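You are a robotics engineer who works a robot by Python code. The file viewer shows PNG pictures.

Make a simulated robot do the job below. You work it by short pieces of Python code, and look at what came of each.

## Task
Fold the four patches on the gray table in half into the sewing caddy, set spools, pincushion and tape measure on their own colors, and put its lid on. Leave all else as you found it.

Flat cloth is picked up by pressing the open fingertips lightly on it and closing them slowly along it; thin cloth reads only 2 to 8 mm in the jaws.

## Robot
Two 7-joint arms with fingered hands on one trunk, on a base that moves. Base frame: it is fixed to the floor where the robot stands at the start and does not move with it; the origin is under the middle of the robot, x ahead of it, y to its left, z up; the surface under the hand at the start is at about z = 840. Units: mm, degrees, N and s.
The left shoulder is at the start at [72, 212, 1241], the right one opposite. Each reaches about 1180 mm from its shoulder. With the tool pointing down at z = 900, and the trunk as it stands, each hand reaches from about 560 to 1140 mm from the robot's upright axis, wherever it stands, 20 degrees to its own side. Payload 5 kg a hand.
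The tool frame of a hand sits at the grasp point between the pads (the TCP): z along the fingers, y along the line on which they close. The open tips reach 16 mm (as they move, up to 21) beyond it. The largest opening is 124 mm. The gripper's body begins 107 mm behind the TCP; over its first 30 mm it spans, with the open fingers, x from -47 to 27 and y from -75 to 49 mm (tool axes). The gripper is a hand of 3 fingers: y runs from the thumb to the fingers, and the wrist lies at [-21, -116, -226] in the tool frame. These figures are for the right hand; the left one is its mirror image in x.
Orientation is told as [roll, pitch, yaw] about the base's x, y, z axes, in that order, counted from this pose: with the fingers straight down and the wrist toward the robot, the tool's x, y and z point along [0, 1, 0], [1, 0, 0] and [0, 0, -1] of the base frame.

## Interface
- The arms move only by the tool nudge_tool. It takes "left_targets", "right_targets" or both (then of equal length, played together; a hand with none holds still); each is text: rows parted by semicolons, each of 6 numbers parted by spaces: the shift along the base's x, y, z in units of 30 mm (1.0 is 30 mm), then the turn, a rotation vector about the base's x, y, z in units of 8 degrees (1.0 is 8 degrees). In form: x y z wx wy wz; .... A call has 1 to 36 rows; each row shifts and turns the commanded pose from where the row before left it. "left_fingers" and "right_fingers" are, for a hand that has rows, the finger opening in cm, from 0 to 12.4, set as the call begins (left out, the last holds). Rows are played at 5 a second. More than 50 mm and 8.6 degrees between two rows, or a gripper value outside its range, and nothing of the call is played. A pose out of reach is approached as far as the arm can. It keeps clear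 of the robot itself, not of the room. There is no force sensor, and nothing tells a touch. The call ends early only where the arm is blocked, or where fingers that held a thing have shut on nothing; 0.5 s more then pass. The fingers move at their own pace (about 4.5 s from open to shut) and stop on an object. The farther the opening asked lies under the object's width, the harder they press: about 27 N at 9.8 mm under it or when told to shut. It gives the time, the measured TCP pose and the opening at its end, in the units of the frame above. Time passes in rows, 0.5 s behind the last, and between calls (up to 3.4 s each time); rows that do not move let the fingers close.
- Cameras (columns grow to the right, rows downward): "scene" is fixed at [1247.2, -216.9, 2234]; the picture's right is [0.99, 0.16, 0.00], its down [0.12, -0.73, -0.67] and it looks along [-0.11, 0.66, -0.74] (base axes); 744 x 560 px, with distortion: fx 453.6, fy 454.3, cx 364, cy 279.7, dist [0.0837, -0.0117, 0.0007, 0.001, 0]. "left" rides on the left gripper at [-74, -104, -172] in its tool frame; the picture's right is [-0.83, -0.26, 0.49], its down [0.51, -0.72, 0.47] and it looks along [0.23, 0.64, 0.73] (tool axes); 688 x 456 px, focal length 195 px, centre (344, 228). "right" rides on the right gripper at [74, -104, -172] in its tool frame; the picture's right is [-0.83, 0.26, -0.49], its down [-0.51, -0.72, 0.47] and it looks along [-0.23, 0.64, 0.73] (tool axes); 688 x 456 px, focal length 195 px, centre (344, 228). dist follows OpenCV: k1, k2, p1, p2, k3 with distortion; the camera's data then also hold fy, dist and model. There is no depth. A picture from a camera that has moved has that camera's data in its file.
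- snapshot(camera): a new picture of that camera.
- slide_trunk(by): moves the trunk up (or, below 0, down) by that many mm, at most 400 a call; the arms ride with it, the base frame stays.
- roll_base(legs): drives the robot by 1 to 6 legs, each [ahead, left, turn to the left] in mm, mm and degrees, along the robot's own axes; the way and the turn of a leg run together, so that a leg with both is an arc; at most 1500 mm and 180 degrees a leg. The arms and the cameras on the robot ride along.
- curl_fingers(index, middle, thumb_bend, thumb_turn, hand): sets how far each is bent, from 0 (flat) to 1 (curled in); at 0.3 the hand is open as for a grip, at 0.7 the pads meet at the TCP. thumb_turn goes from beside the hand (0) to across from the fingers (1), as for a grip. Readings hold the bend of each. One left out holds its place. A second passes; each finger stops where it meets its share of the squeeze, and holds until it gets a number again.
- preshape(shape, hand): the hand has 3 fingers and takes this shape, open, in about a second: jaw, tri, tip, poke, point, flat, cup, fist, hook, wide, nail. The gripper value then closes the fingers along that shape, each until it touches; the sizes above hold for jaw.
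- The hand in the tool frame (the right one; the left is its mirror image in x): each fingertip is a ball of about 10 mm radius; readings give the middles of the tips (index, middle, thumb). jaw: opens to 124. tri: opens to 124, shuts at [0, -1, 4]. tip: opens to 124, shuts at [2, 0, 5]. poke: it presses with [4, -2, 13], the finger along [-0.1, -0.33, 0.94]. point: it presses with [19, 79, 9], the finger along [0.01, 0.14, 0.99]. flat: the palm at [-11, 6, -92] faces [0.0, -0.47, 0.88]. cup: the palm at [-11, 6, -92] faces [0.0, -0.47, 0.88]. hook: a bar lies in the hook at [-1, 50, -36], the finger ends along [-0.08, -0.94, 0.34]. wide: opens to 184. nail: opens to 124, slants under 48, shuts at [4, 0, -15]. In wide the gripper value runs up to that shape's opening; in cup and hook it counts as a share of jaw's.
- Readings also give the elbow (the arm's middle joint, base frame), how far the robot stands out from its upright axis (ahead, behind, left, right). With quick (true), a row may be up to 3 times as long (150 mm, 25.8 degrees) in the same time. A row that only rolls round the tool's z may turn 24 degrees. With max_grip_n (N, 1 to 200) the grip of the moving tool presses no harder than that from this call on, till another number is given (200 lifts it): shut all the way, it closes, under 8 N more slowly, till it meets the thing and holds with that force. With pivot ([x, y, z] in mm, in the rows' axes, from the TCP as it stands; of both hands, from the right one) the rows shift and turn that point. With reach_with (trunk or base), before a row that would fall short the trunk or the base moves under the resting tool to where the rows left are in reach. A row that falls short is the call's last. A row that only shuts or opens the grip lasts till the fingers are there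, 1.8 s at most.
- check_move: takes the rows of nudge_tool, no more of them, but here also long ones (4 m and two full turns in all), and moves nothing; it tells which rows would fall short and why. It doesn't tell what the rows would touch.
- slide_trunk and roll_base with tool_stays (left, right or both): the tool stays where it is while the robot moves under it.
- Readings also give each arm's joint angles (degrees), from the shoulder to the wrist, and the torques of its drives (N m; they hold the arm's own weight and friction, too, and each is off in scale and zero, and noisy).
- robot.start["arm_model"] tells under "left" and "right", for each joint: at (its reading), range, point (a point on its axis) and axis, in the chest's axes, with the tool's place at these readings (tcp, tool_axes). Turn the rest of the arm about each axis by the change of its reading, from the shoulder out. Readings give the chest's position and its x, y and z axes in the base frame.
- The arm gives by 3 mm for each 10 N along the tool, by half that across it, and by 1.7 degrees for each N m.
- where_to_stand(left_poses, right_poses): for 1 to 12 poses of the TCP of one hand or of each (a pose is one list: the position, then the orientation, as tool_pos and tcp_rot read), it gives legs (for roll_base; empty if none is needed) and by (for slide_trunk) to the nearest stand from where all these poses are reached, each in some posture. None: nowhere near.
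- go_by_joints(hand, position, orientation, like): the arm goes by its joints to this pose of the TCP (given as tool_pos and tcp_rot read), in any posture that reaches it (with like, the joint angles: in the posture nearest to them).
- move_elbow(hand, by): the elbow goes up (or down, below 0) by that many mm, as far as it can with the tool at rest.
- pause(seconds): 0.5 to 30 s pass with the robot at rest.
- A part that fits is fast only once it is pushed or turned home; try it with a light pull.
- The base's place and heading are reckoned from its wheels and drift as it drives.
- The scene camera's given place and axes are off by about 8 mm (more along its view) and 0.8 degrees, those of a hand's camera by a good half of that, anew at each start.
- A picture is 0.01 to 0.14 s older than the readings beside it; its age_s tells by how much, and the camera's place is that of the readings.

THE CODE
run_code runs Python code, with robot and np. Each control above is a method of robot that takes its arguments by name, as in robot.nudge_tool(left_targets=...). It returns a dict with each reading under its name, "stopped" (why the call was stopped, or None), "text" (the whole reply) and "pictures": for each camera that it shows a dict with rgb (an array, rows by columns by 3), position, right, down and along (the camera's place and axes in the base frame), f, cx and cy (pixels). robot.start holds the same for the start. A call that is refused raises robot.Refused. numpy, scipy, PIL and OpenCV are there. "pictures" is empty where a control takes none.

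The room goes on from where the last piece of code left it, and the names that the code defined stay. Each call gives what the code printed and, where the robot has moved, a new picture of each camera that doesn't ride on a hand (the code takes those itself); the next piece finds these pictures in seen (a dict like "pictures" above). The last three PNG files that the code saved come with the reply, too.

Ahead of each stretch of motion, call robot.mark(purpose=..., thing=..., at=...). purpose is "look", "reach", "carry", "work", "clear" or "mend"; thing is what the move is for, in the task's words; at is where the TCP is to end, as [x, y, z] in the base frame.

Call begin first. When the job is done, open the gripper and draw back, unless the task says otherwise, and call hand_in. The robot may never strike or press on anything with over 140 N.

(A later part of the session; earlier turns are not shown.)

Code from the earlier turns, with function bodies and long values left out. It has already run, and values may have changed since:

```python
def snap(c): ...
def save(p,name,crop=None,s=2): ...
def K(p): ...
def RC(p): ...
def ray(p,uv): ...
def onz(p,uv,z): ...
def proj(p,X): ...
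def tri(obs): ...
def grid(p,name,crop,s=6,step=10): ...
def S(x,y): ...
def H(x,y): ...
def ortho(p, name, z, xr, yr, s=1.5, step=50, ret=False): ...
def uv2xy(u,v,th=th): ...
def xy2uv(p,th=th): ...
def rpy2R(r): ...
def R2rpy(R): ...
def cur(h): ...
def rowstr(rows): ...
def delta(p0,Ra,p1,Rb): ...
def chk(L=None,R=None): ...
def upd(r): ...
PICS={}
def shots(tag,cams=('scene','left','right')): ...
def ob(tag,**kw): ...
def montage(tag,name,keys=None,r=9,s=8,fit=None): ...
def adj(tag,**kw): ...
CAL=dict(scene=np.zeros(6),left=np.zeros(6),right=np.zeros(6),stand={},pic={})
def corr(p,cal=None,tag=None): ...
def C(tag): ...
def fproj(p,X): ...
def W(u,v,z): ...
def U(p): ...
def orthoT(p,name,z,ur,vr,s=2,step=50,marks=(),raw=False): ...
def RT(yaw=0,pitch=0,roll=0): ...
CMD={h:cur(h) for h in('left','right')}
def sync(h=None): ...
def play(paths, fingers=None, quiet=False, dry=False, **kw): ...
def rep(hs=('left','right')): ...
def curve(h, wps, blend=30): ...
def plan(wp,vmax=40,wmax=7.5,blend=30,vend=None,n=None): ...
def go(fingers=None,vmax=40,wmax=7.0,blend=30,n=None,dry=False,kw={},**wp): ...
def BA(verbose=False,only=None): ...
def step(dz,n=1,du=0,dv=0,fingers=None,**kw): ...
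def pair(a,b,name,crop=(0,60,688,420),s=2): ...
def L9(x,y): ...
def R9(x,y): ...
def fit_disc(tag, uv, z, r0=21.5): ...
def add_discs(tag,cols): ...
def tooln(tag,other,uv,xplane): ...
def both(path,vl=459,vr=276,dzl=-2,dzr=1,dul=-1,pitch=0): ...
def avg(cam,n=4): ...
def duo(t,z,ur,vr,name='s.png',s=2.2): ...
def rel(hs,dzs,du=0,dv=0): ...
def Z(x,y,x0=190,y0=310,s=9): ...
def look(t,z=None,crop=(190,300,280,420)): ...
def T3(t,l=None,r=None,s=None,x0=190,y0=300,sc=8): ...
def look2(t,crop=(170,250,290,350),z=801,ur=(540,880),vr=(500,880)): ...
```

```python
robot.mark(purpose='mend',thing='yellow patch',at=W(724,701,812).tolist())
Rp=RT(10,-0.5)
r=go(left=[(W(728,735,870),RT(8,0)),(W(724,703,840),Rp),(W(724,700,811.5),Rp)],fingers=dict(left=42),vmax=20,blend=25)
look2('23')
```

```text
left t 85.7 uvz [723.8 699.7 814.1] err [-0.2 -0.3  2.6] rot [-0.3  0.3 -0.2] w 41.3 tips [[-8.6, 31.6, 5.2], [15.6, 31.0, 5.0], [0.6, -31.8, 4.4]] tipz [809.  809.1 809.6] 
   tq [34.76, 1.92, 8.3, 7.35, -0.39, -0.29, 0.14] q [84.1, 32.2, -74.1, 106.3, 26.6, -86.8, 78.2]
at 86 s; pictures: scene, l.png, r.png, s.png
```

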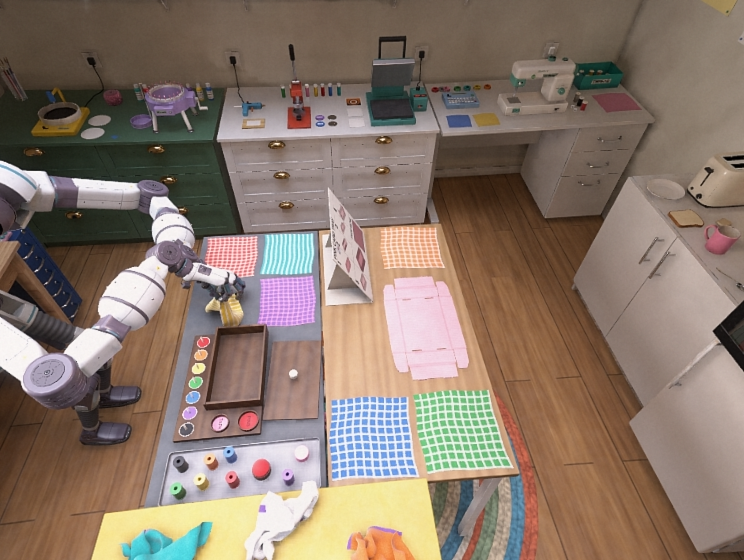

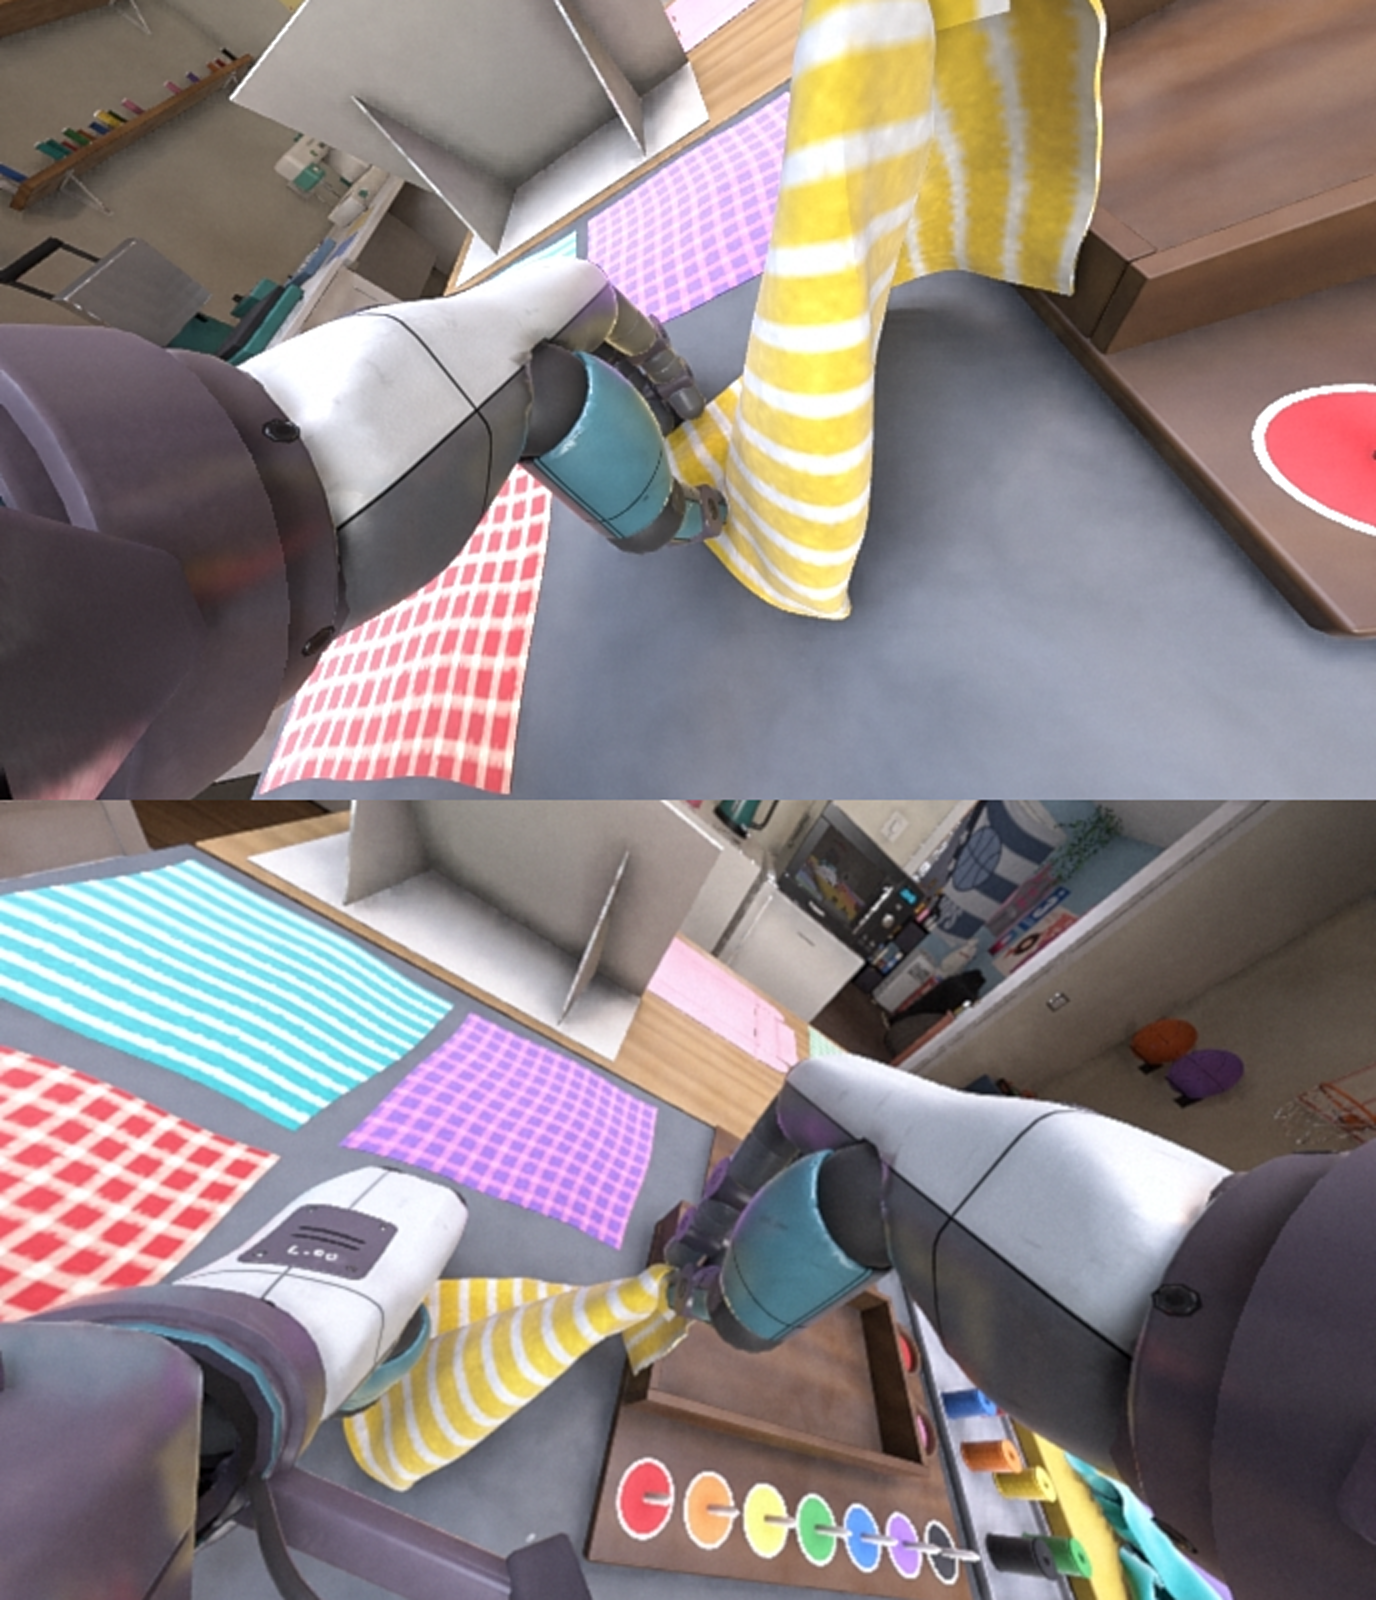

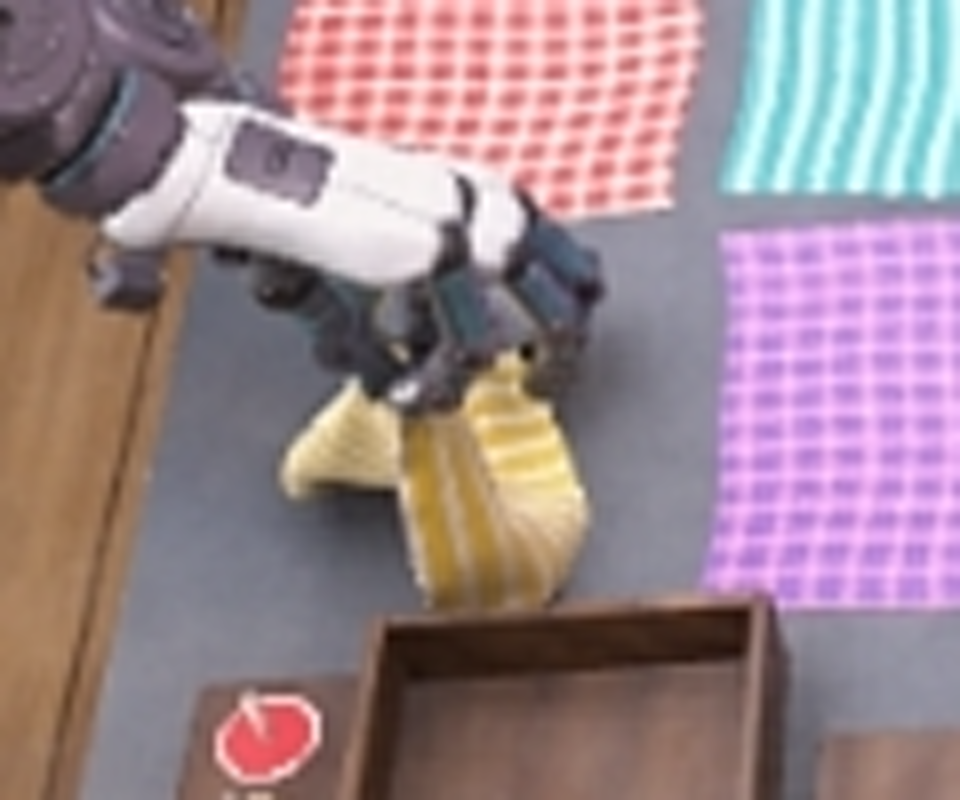

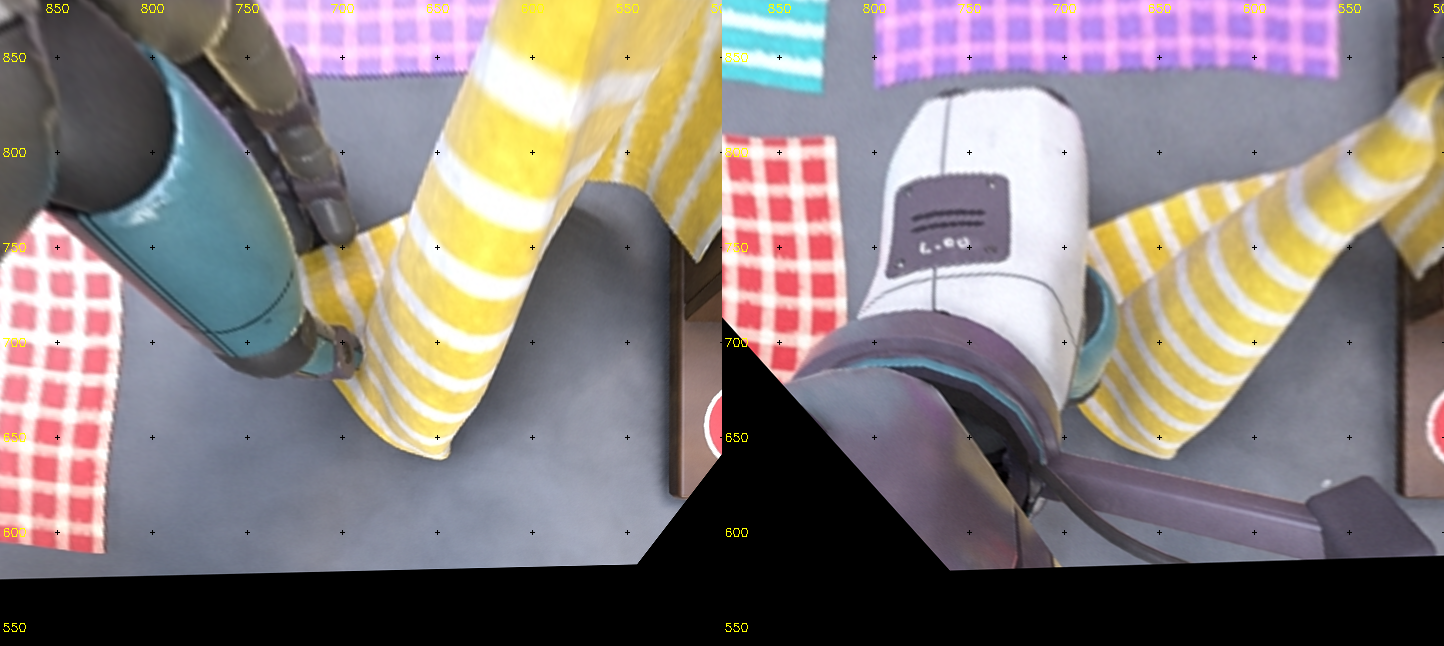

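```python
robot.mark(purpose='mend',thing='yellow patch',at=W(724,700,812).tolist())
r=play({'left':[(CMD['left'][0]+W(0,0,-1.5*min(1,(i+1)/5)),CMD['left'][1]) for i in range(10)]},dict(left=0))
shots('24');save(PICS['24l'],'l.png',(260,150,500,380),5);save(PICS['24s'],'r.png',(190,270,270,340),10)
```

```text
left t 90.2 uvz [722.6 699.4 813.3] err [-1.4 -0.6  3.3] rot [-0.   0.1 -0.3] w 0.0 tips [[-8.9, -2.4, 3.2], [14.8, -4.1, 1.8], [-0.6, -18.4, 2.1]] tipz [810.1 811.5 811.1] 
   tq [35.92, 3.73, 8.87, 5.46, -1.2, -0.18, 0.11] q [84.1, 32.2, -74.3, 106.5, 26.2, -86.9, 78.2]
at 90 s; pictures: scene, l.png, r.png
```

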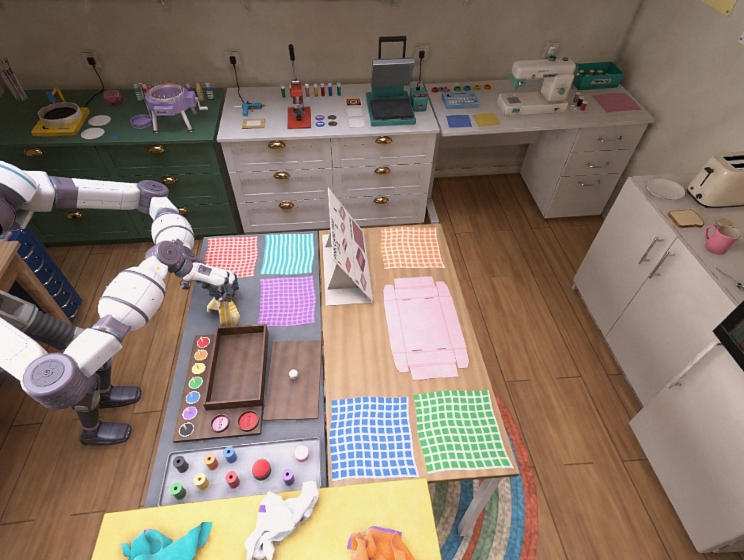

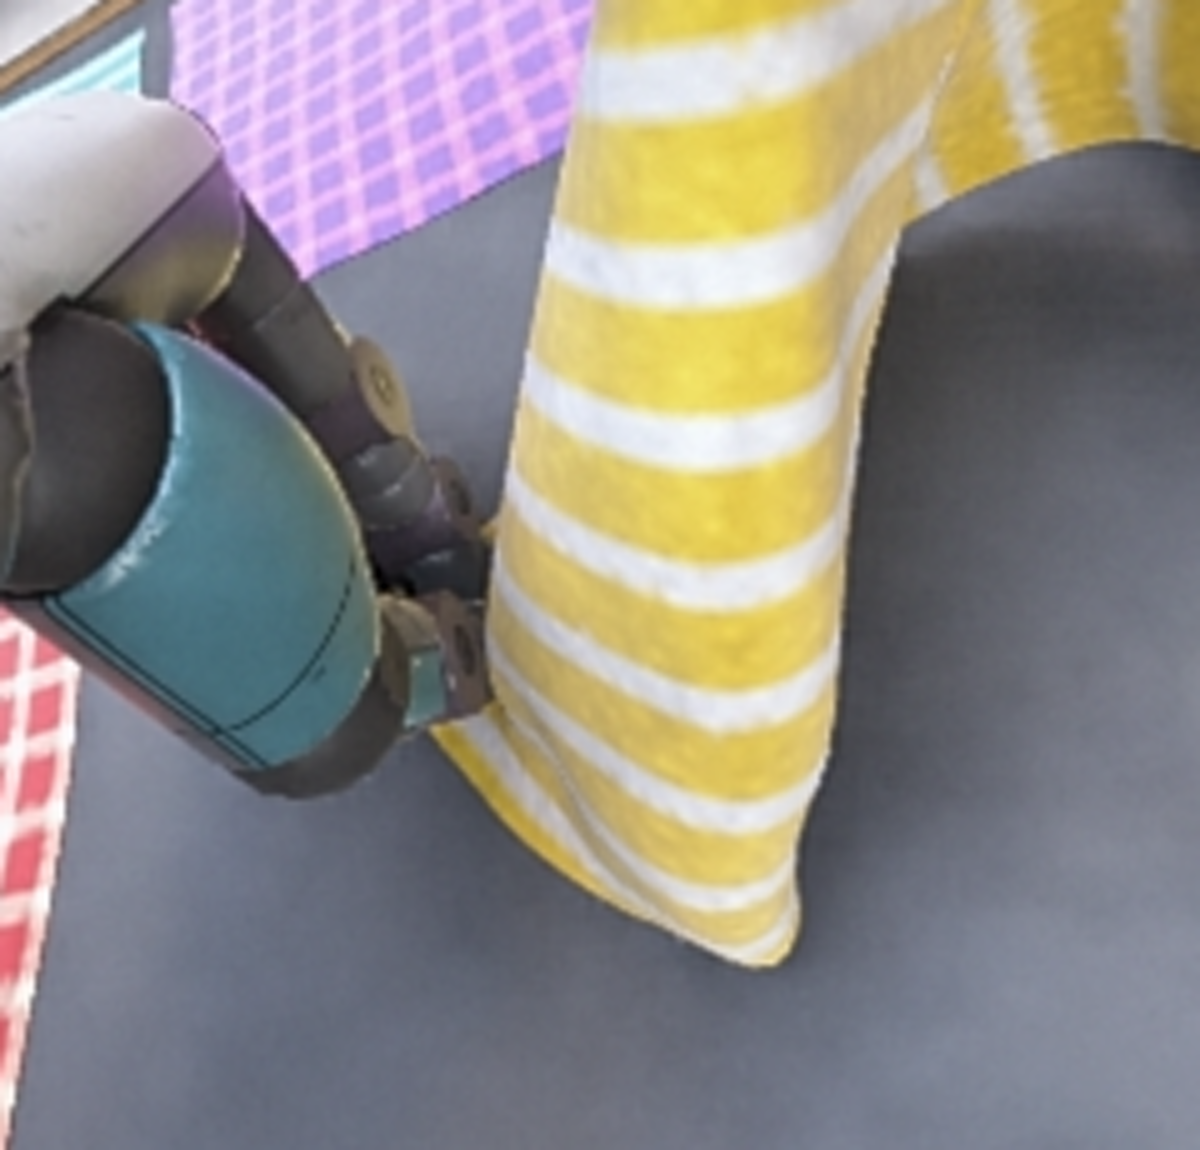

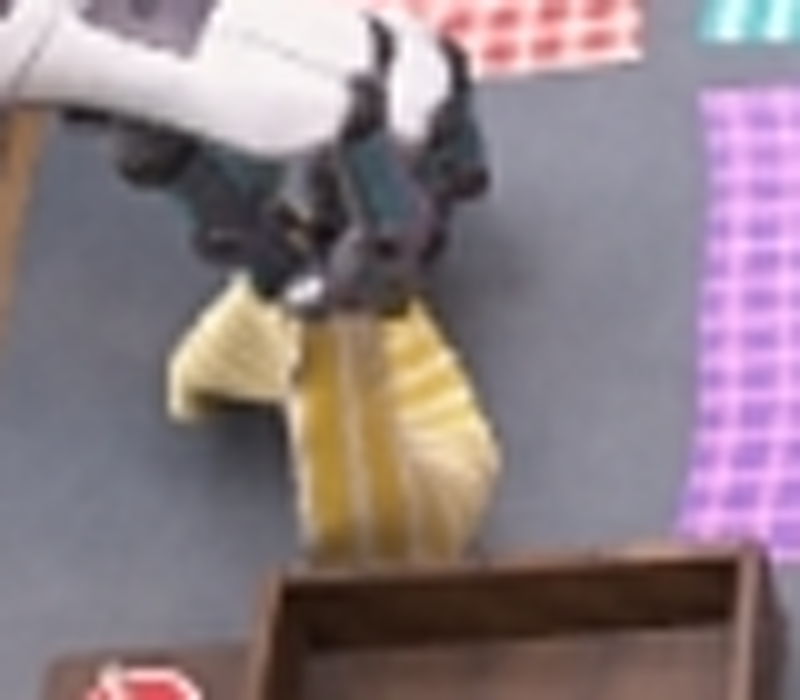

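```python
robot.mark(purpose='mend',thing='yellow patch',at=W(770,745,835).tolist())
r=go(left=[(W(726,703,828),RT(10,0)),(W(772,745,835),RT(5,0))],right=[(W(753,570,985),RT(-8,-4)),(W(765,585,962),RT(-4,-4))],vmax=12,blend=12)
look2('25')
```

```text
left t 92.3 uvz [771.5 745.9 834.4] err [-0.5  0.9 -0.6] rot [ 0.3 -0.1  0.2] w 0.0 tips [[-8.9, -2.4, 3.2], [14.8, -4.1, 1.8], [0.0, -18.4, 3.0]] tipz [831.2 832.6 831.3] 
   tq [40.3, 3.32, 12.69, 8.7, -0.97, 0.21, 0.24] q [86.8, 35.8, -72.3, 102.2, 31.7, -79.5, 68.7]
right t 92.3 uvz [764.7 584.5 960. ] err [-0.3 -0.5 -2. ] rot [-0.2  0.3 -0. ] w 0.0 tips [[7.8, -2.0, 3.1], [-14.4, -3.1, 2.0], [-1.4, -19.1, 2.9]] tipz [956.8 957.9 955.9] 
   tq [39.84, 0.82, 17.46, 1.3, -1.23, 0.39, 0.04] q [103.9, 39.8, -81.3, 109.6, 41.4, -81.8, 74.6]
at 93 s; pictures: scene, l.png, r.png, s.png
```

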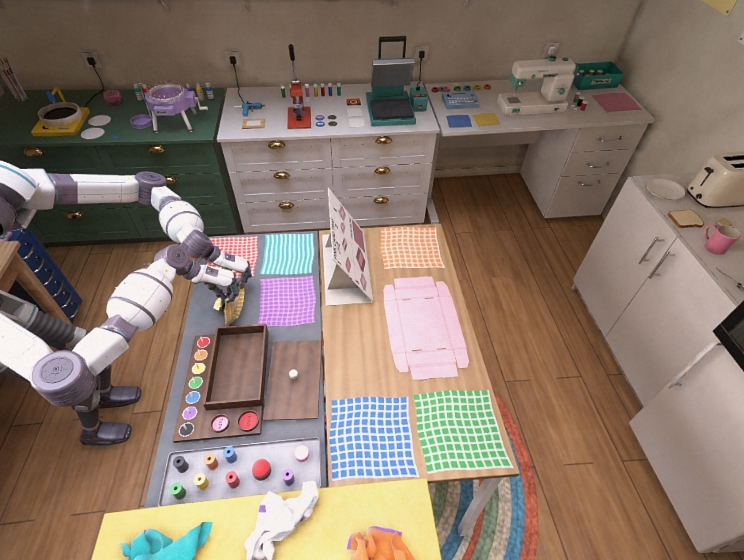

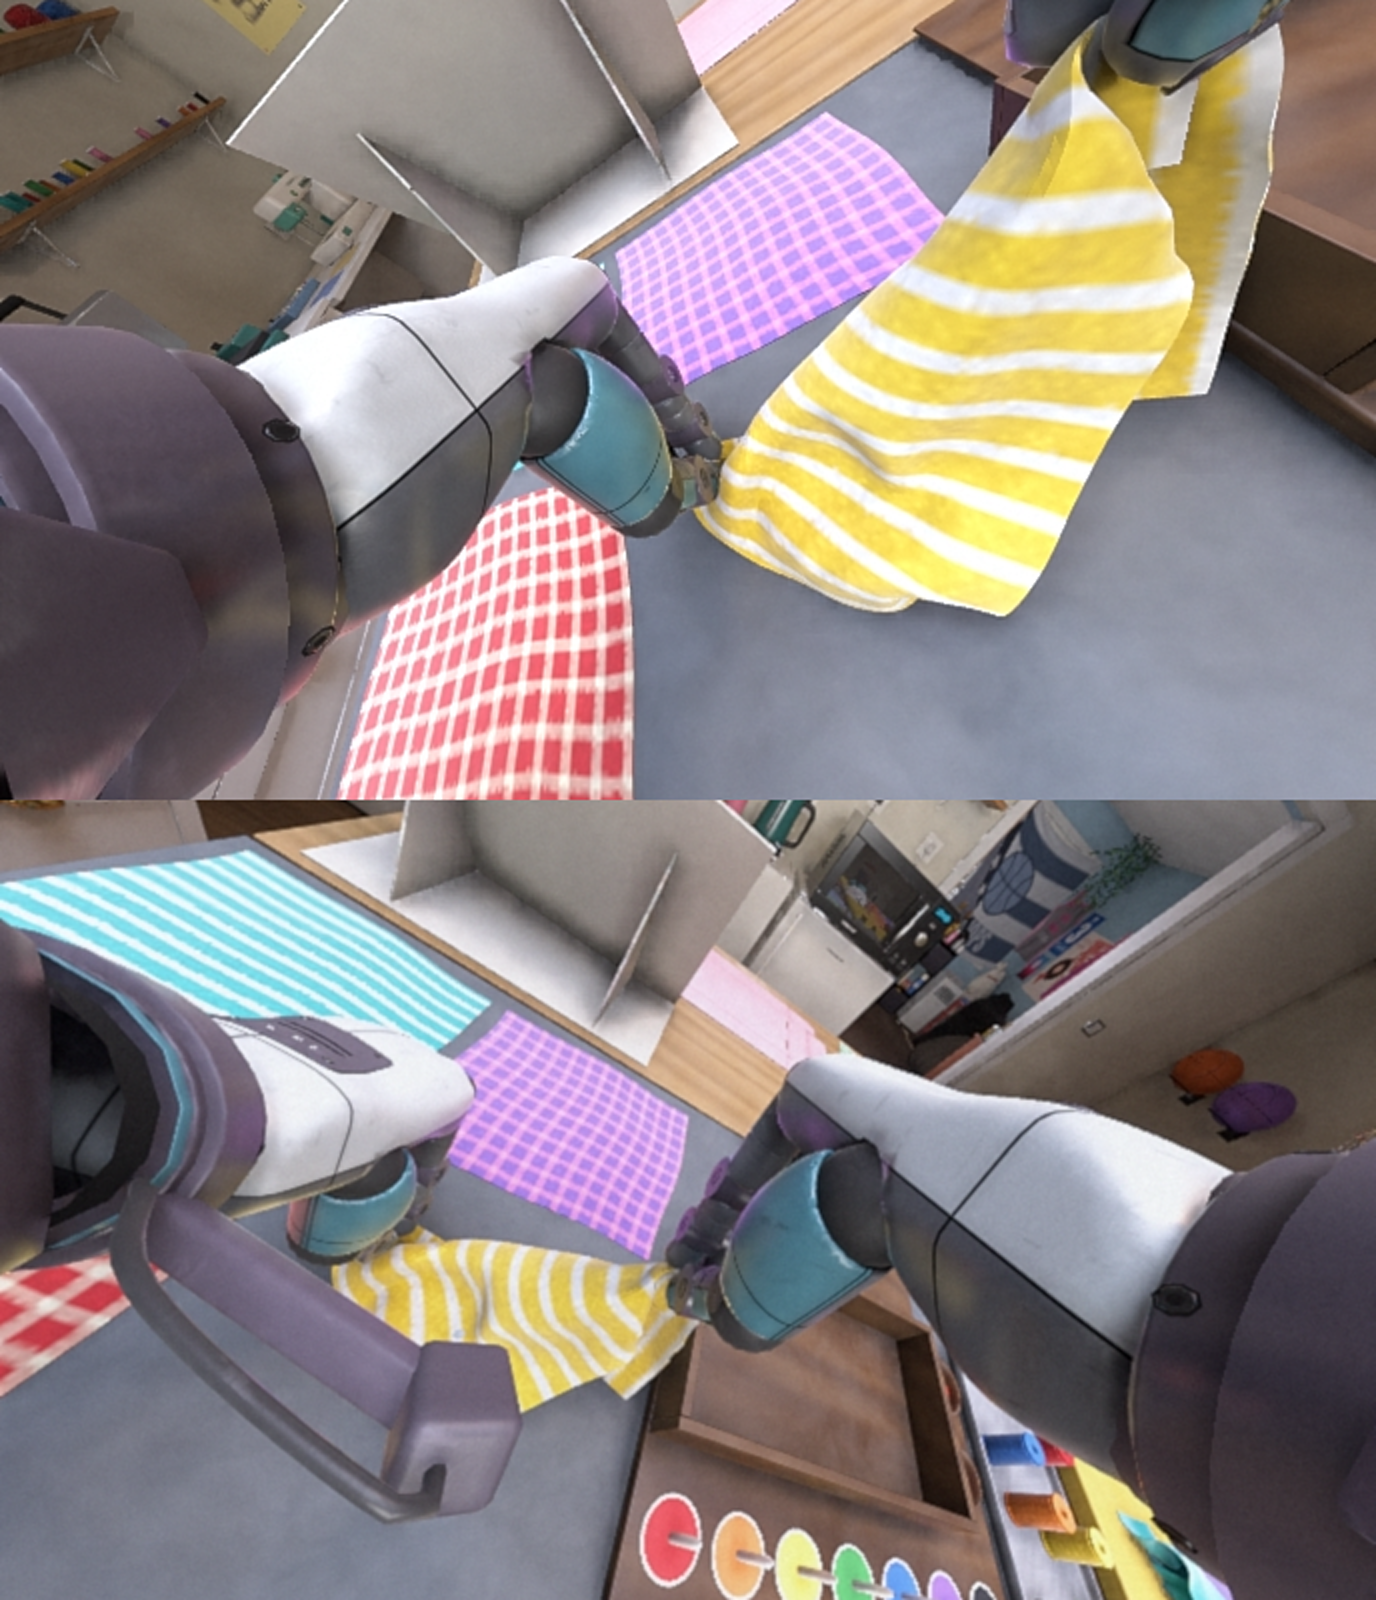

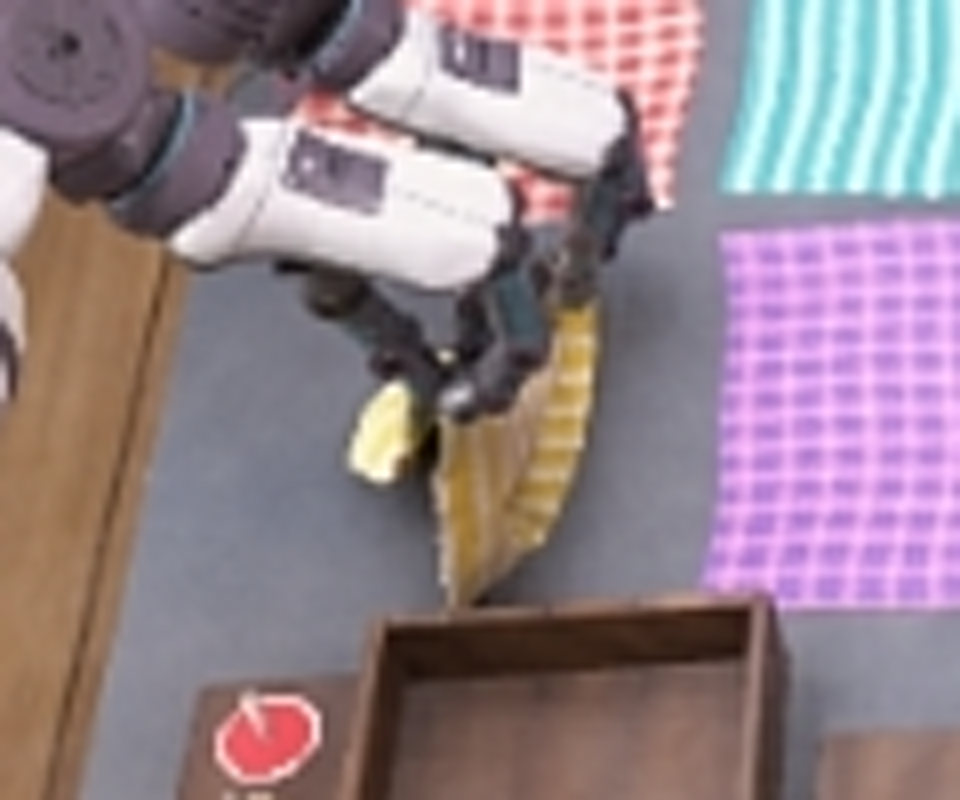

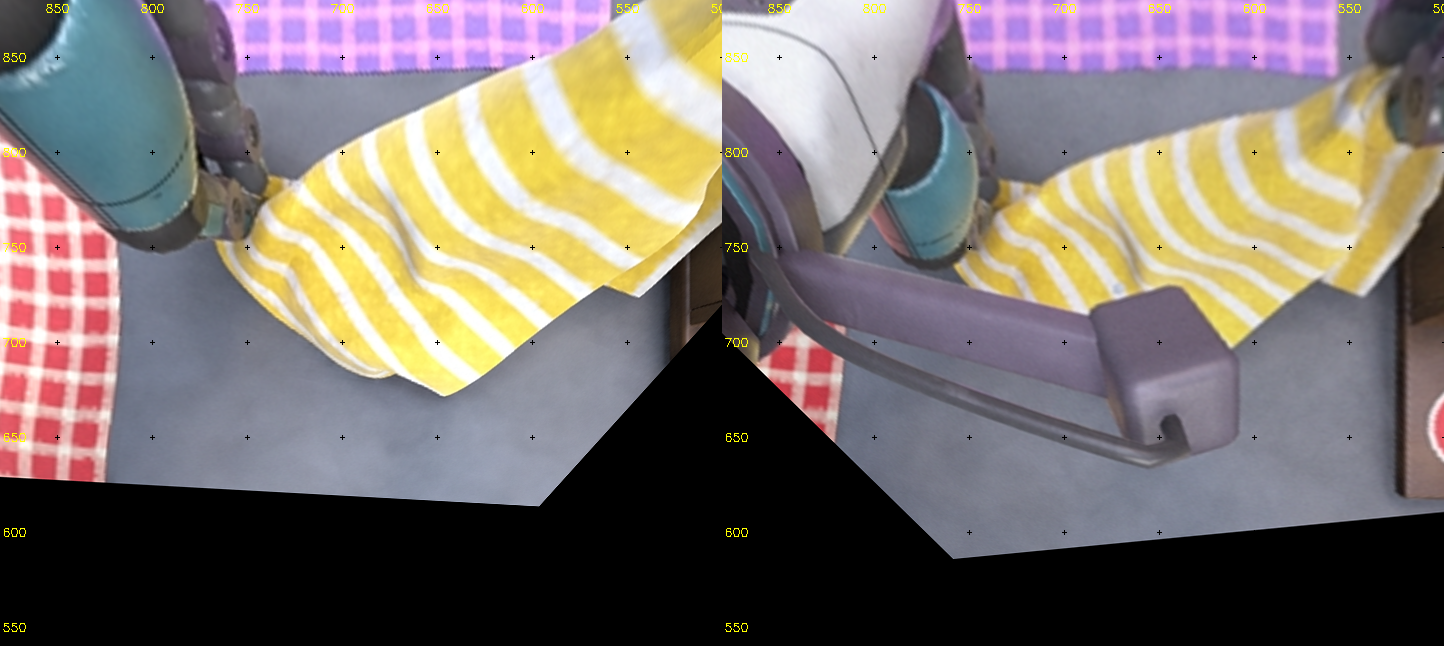

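```python
robot.mark(purpose='mend',thing='yellow patch',at=W(598,612,840).tolist())
r=go(left=[(W(772,758,833),RT(-3,0)),(W(765,766,832),RT(-8,0)),(W(750,766,832),RT(-8,0))],right=[(W(738,595,938),RT(0,-4)),(W(672,602,903),RT(2,-3)),(W(598,612,840),RT(2,-2))],vmax=15,blend=25)
look2('26')
```

```text
left t 96.3 uvz [750.5 766.6 830.8] err [ 0.5  0.6 -1.2] rot [ 0.2 -0.1  0.1] w 0.0 tips [[-8.9, -2.4, 3.2], [14.8, -4.1, 1.8], [1.9, -18.1, 2.0]] tipz [827.6 829.  828.8] 
   tq [40.1, 4.54, 12.68, 8.56, -0.61, 0.21, 0.19] q [85.9, 41.6, -72.3, 105.7, 36.5, -70.2, 56.6]
right t 96.3 uvz [597.5 612.  837.5] err [-0.5  0.  -2.5] rot [0.2 0.1 0. ] w 0.0 tips [[7.8, -2.0, 3.1], [-14.4, -3.1, 2.0], [-1.4, -19.1, 2.9]] tipz [834.4 835.3 833.9] 
   tq [32.54, 3.28, 14.83, 5.18, -1.36, 0.23, -0.07] q [92.6, 43.4, -89.0, 127.5, 27.4, -83.8, 85.4]
at 97 s; pictures: scene, l.png, r.png, s.png
```

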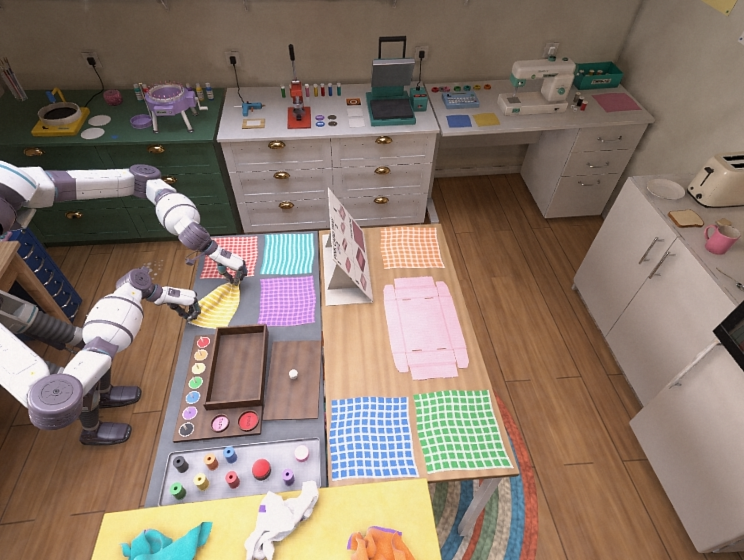

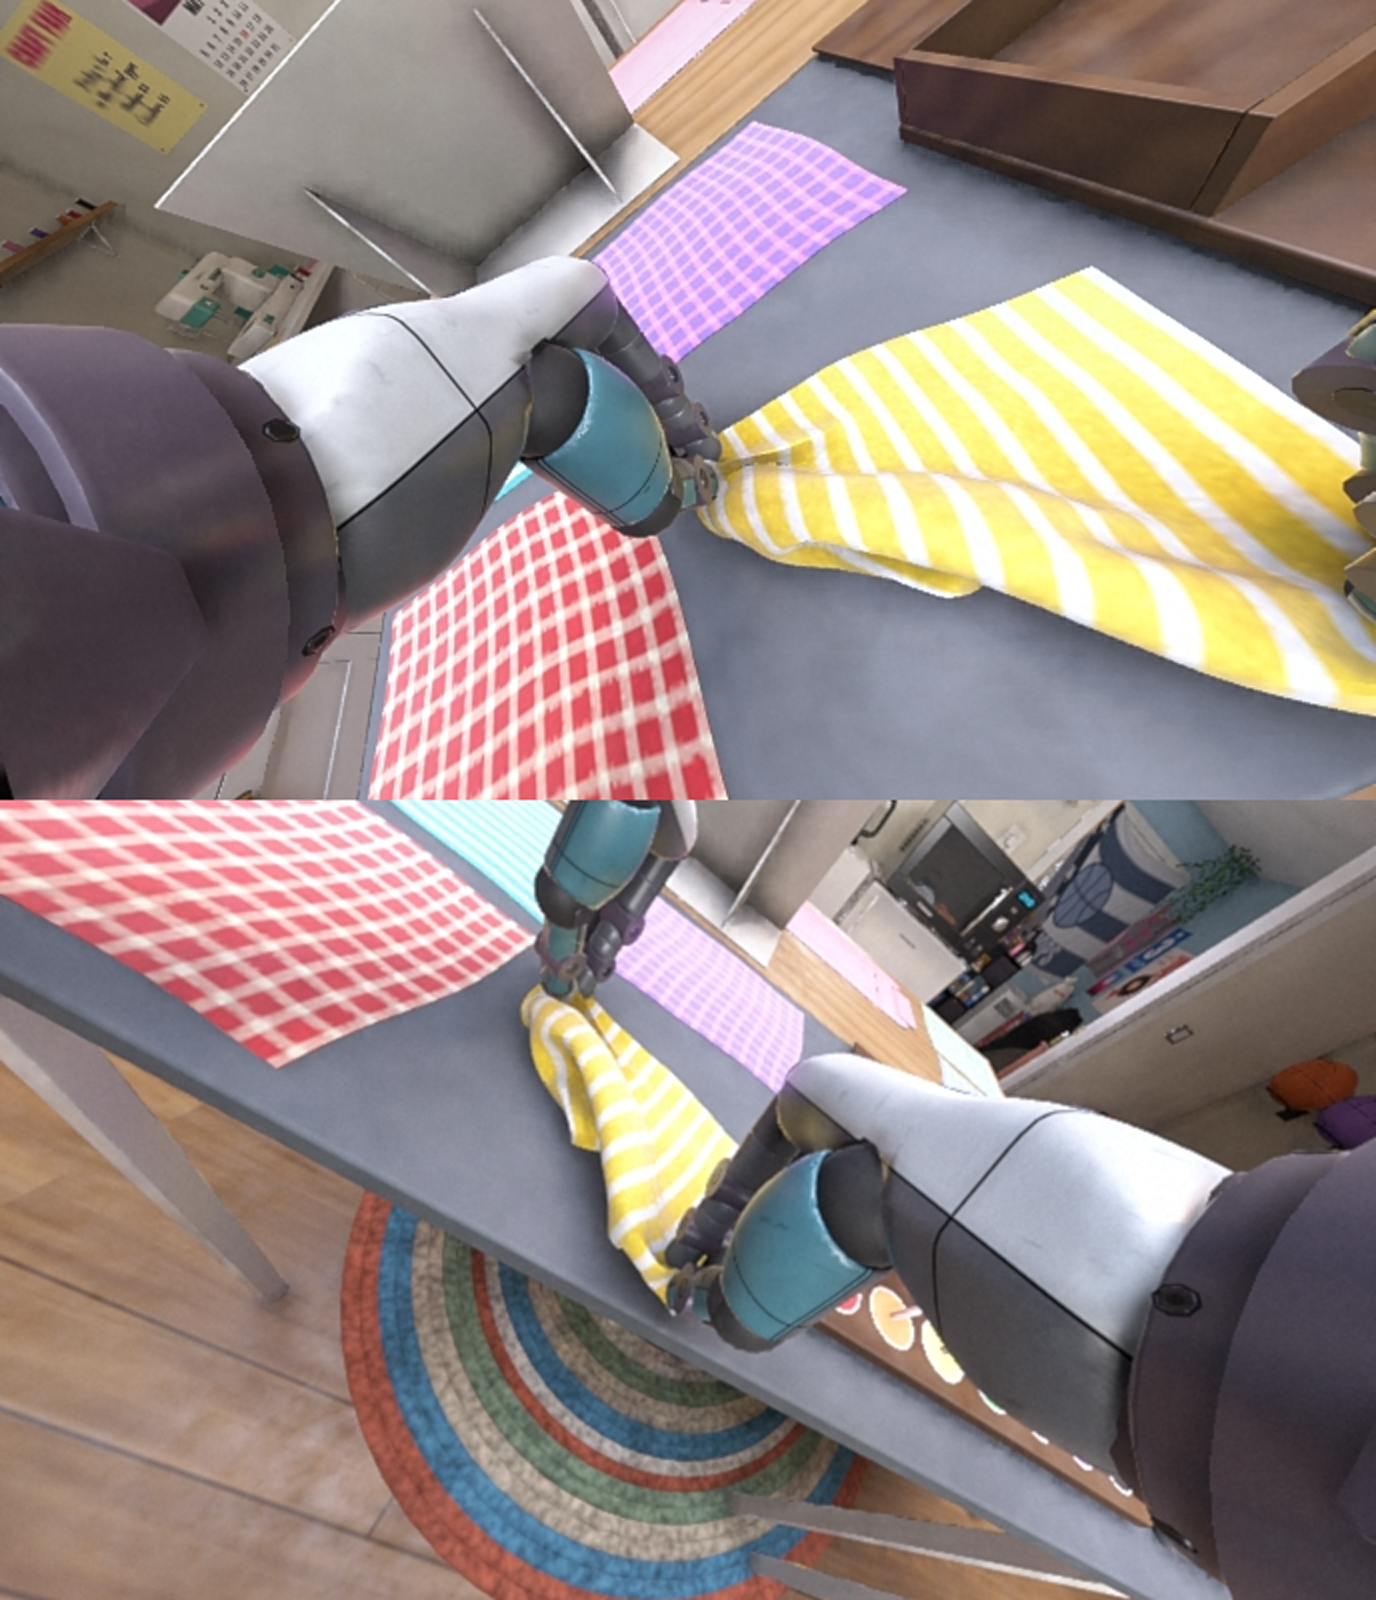

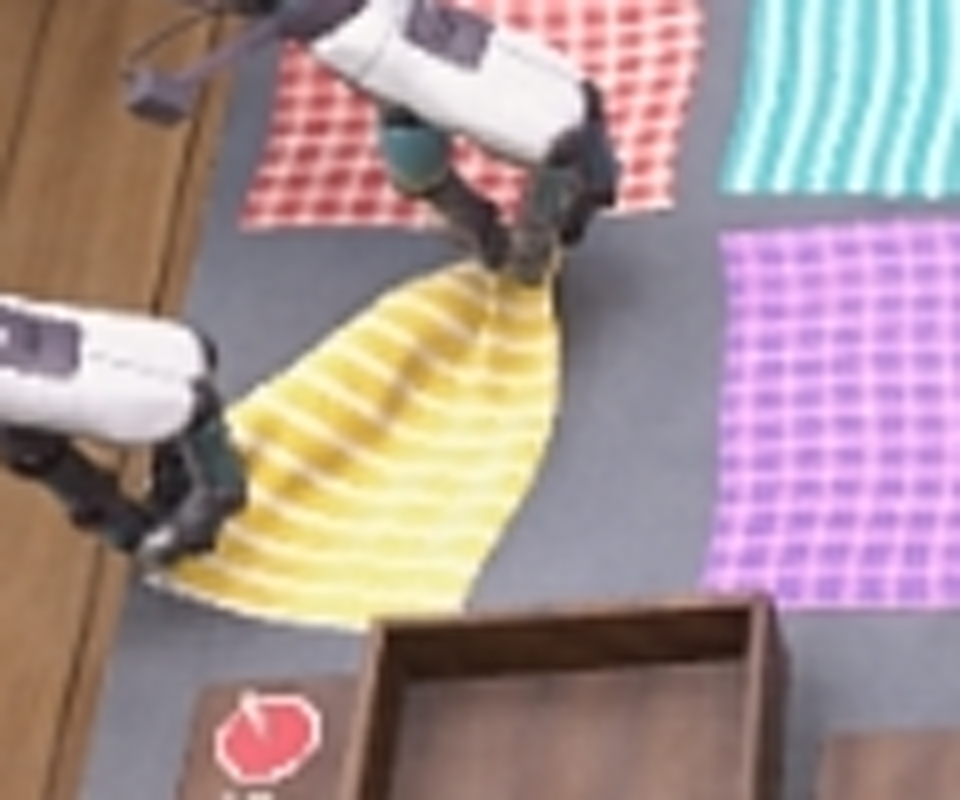

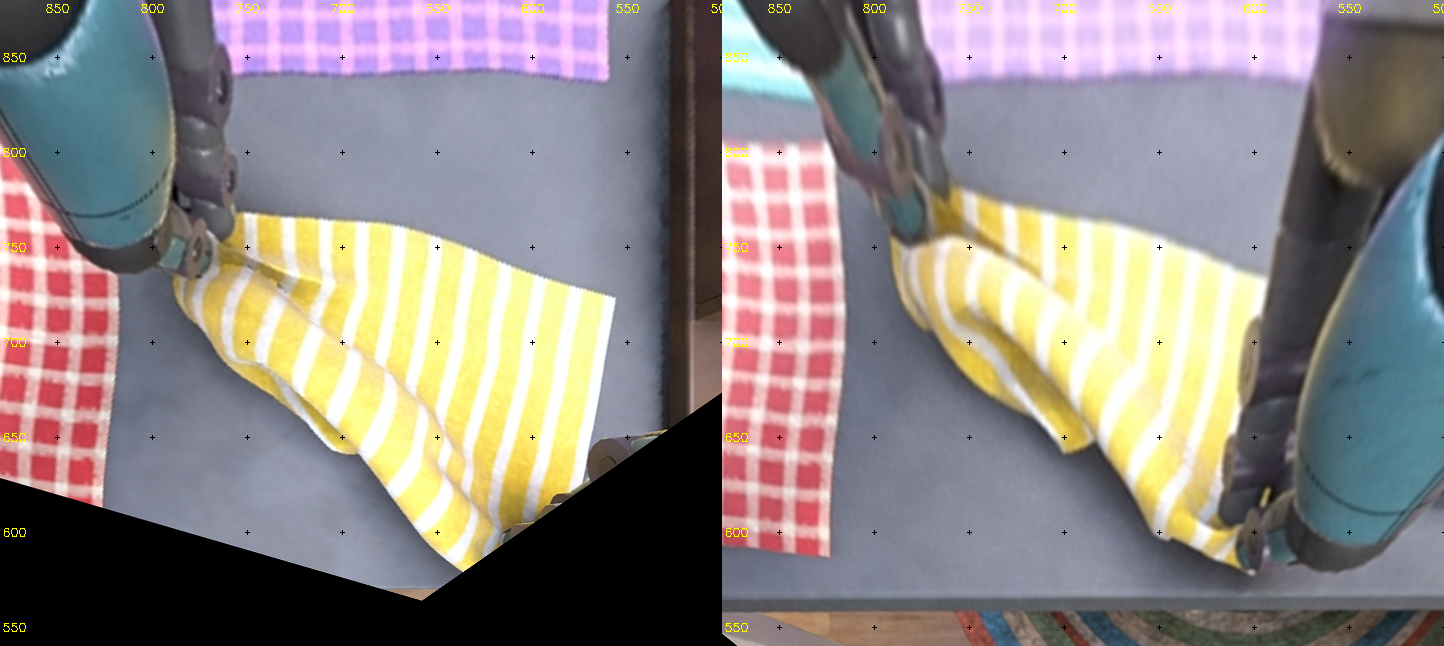

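```python
robot.mark(purpose='mend',thing='yellow patch',at=W(696,591,817).tolist())
p0,Ra=CMD['right']
r=play({'right':[(p0+W(0,0,z),Ra) for z in(0.2,0.5,1,3,8)]},dict(right=42),quiet=True)
Rp=RT(-6,-0.5)
r=go(right=[(W(610,608,885),RT(0,-2)),(W(696,591,865),Rp),(W(696,591,816),Rp)],vmax=16,blend=25)
look2('27')
```

```text
right t 102.0 uvz [696.  591.1 819.5] err [-0.   0.1  3.5] rot [0.3 0.2 0.1] w 42.3 tips [[8.1, 30.0, 4.8], [-16.1, 29.8, 4.9], [0.0, -33.2, 4.5]] tipz [814.9 814.7 814.8] 
   tq [30.08, 2.33, 10.49, 2.66, -0.28, 0.33, -0.06] q [93.6, 40.3, -86.5, 112.9, 31.8, -79.9, 83.6]
at 102 s; pictures: scene, l.png, r.png, s.png
```

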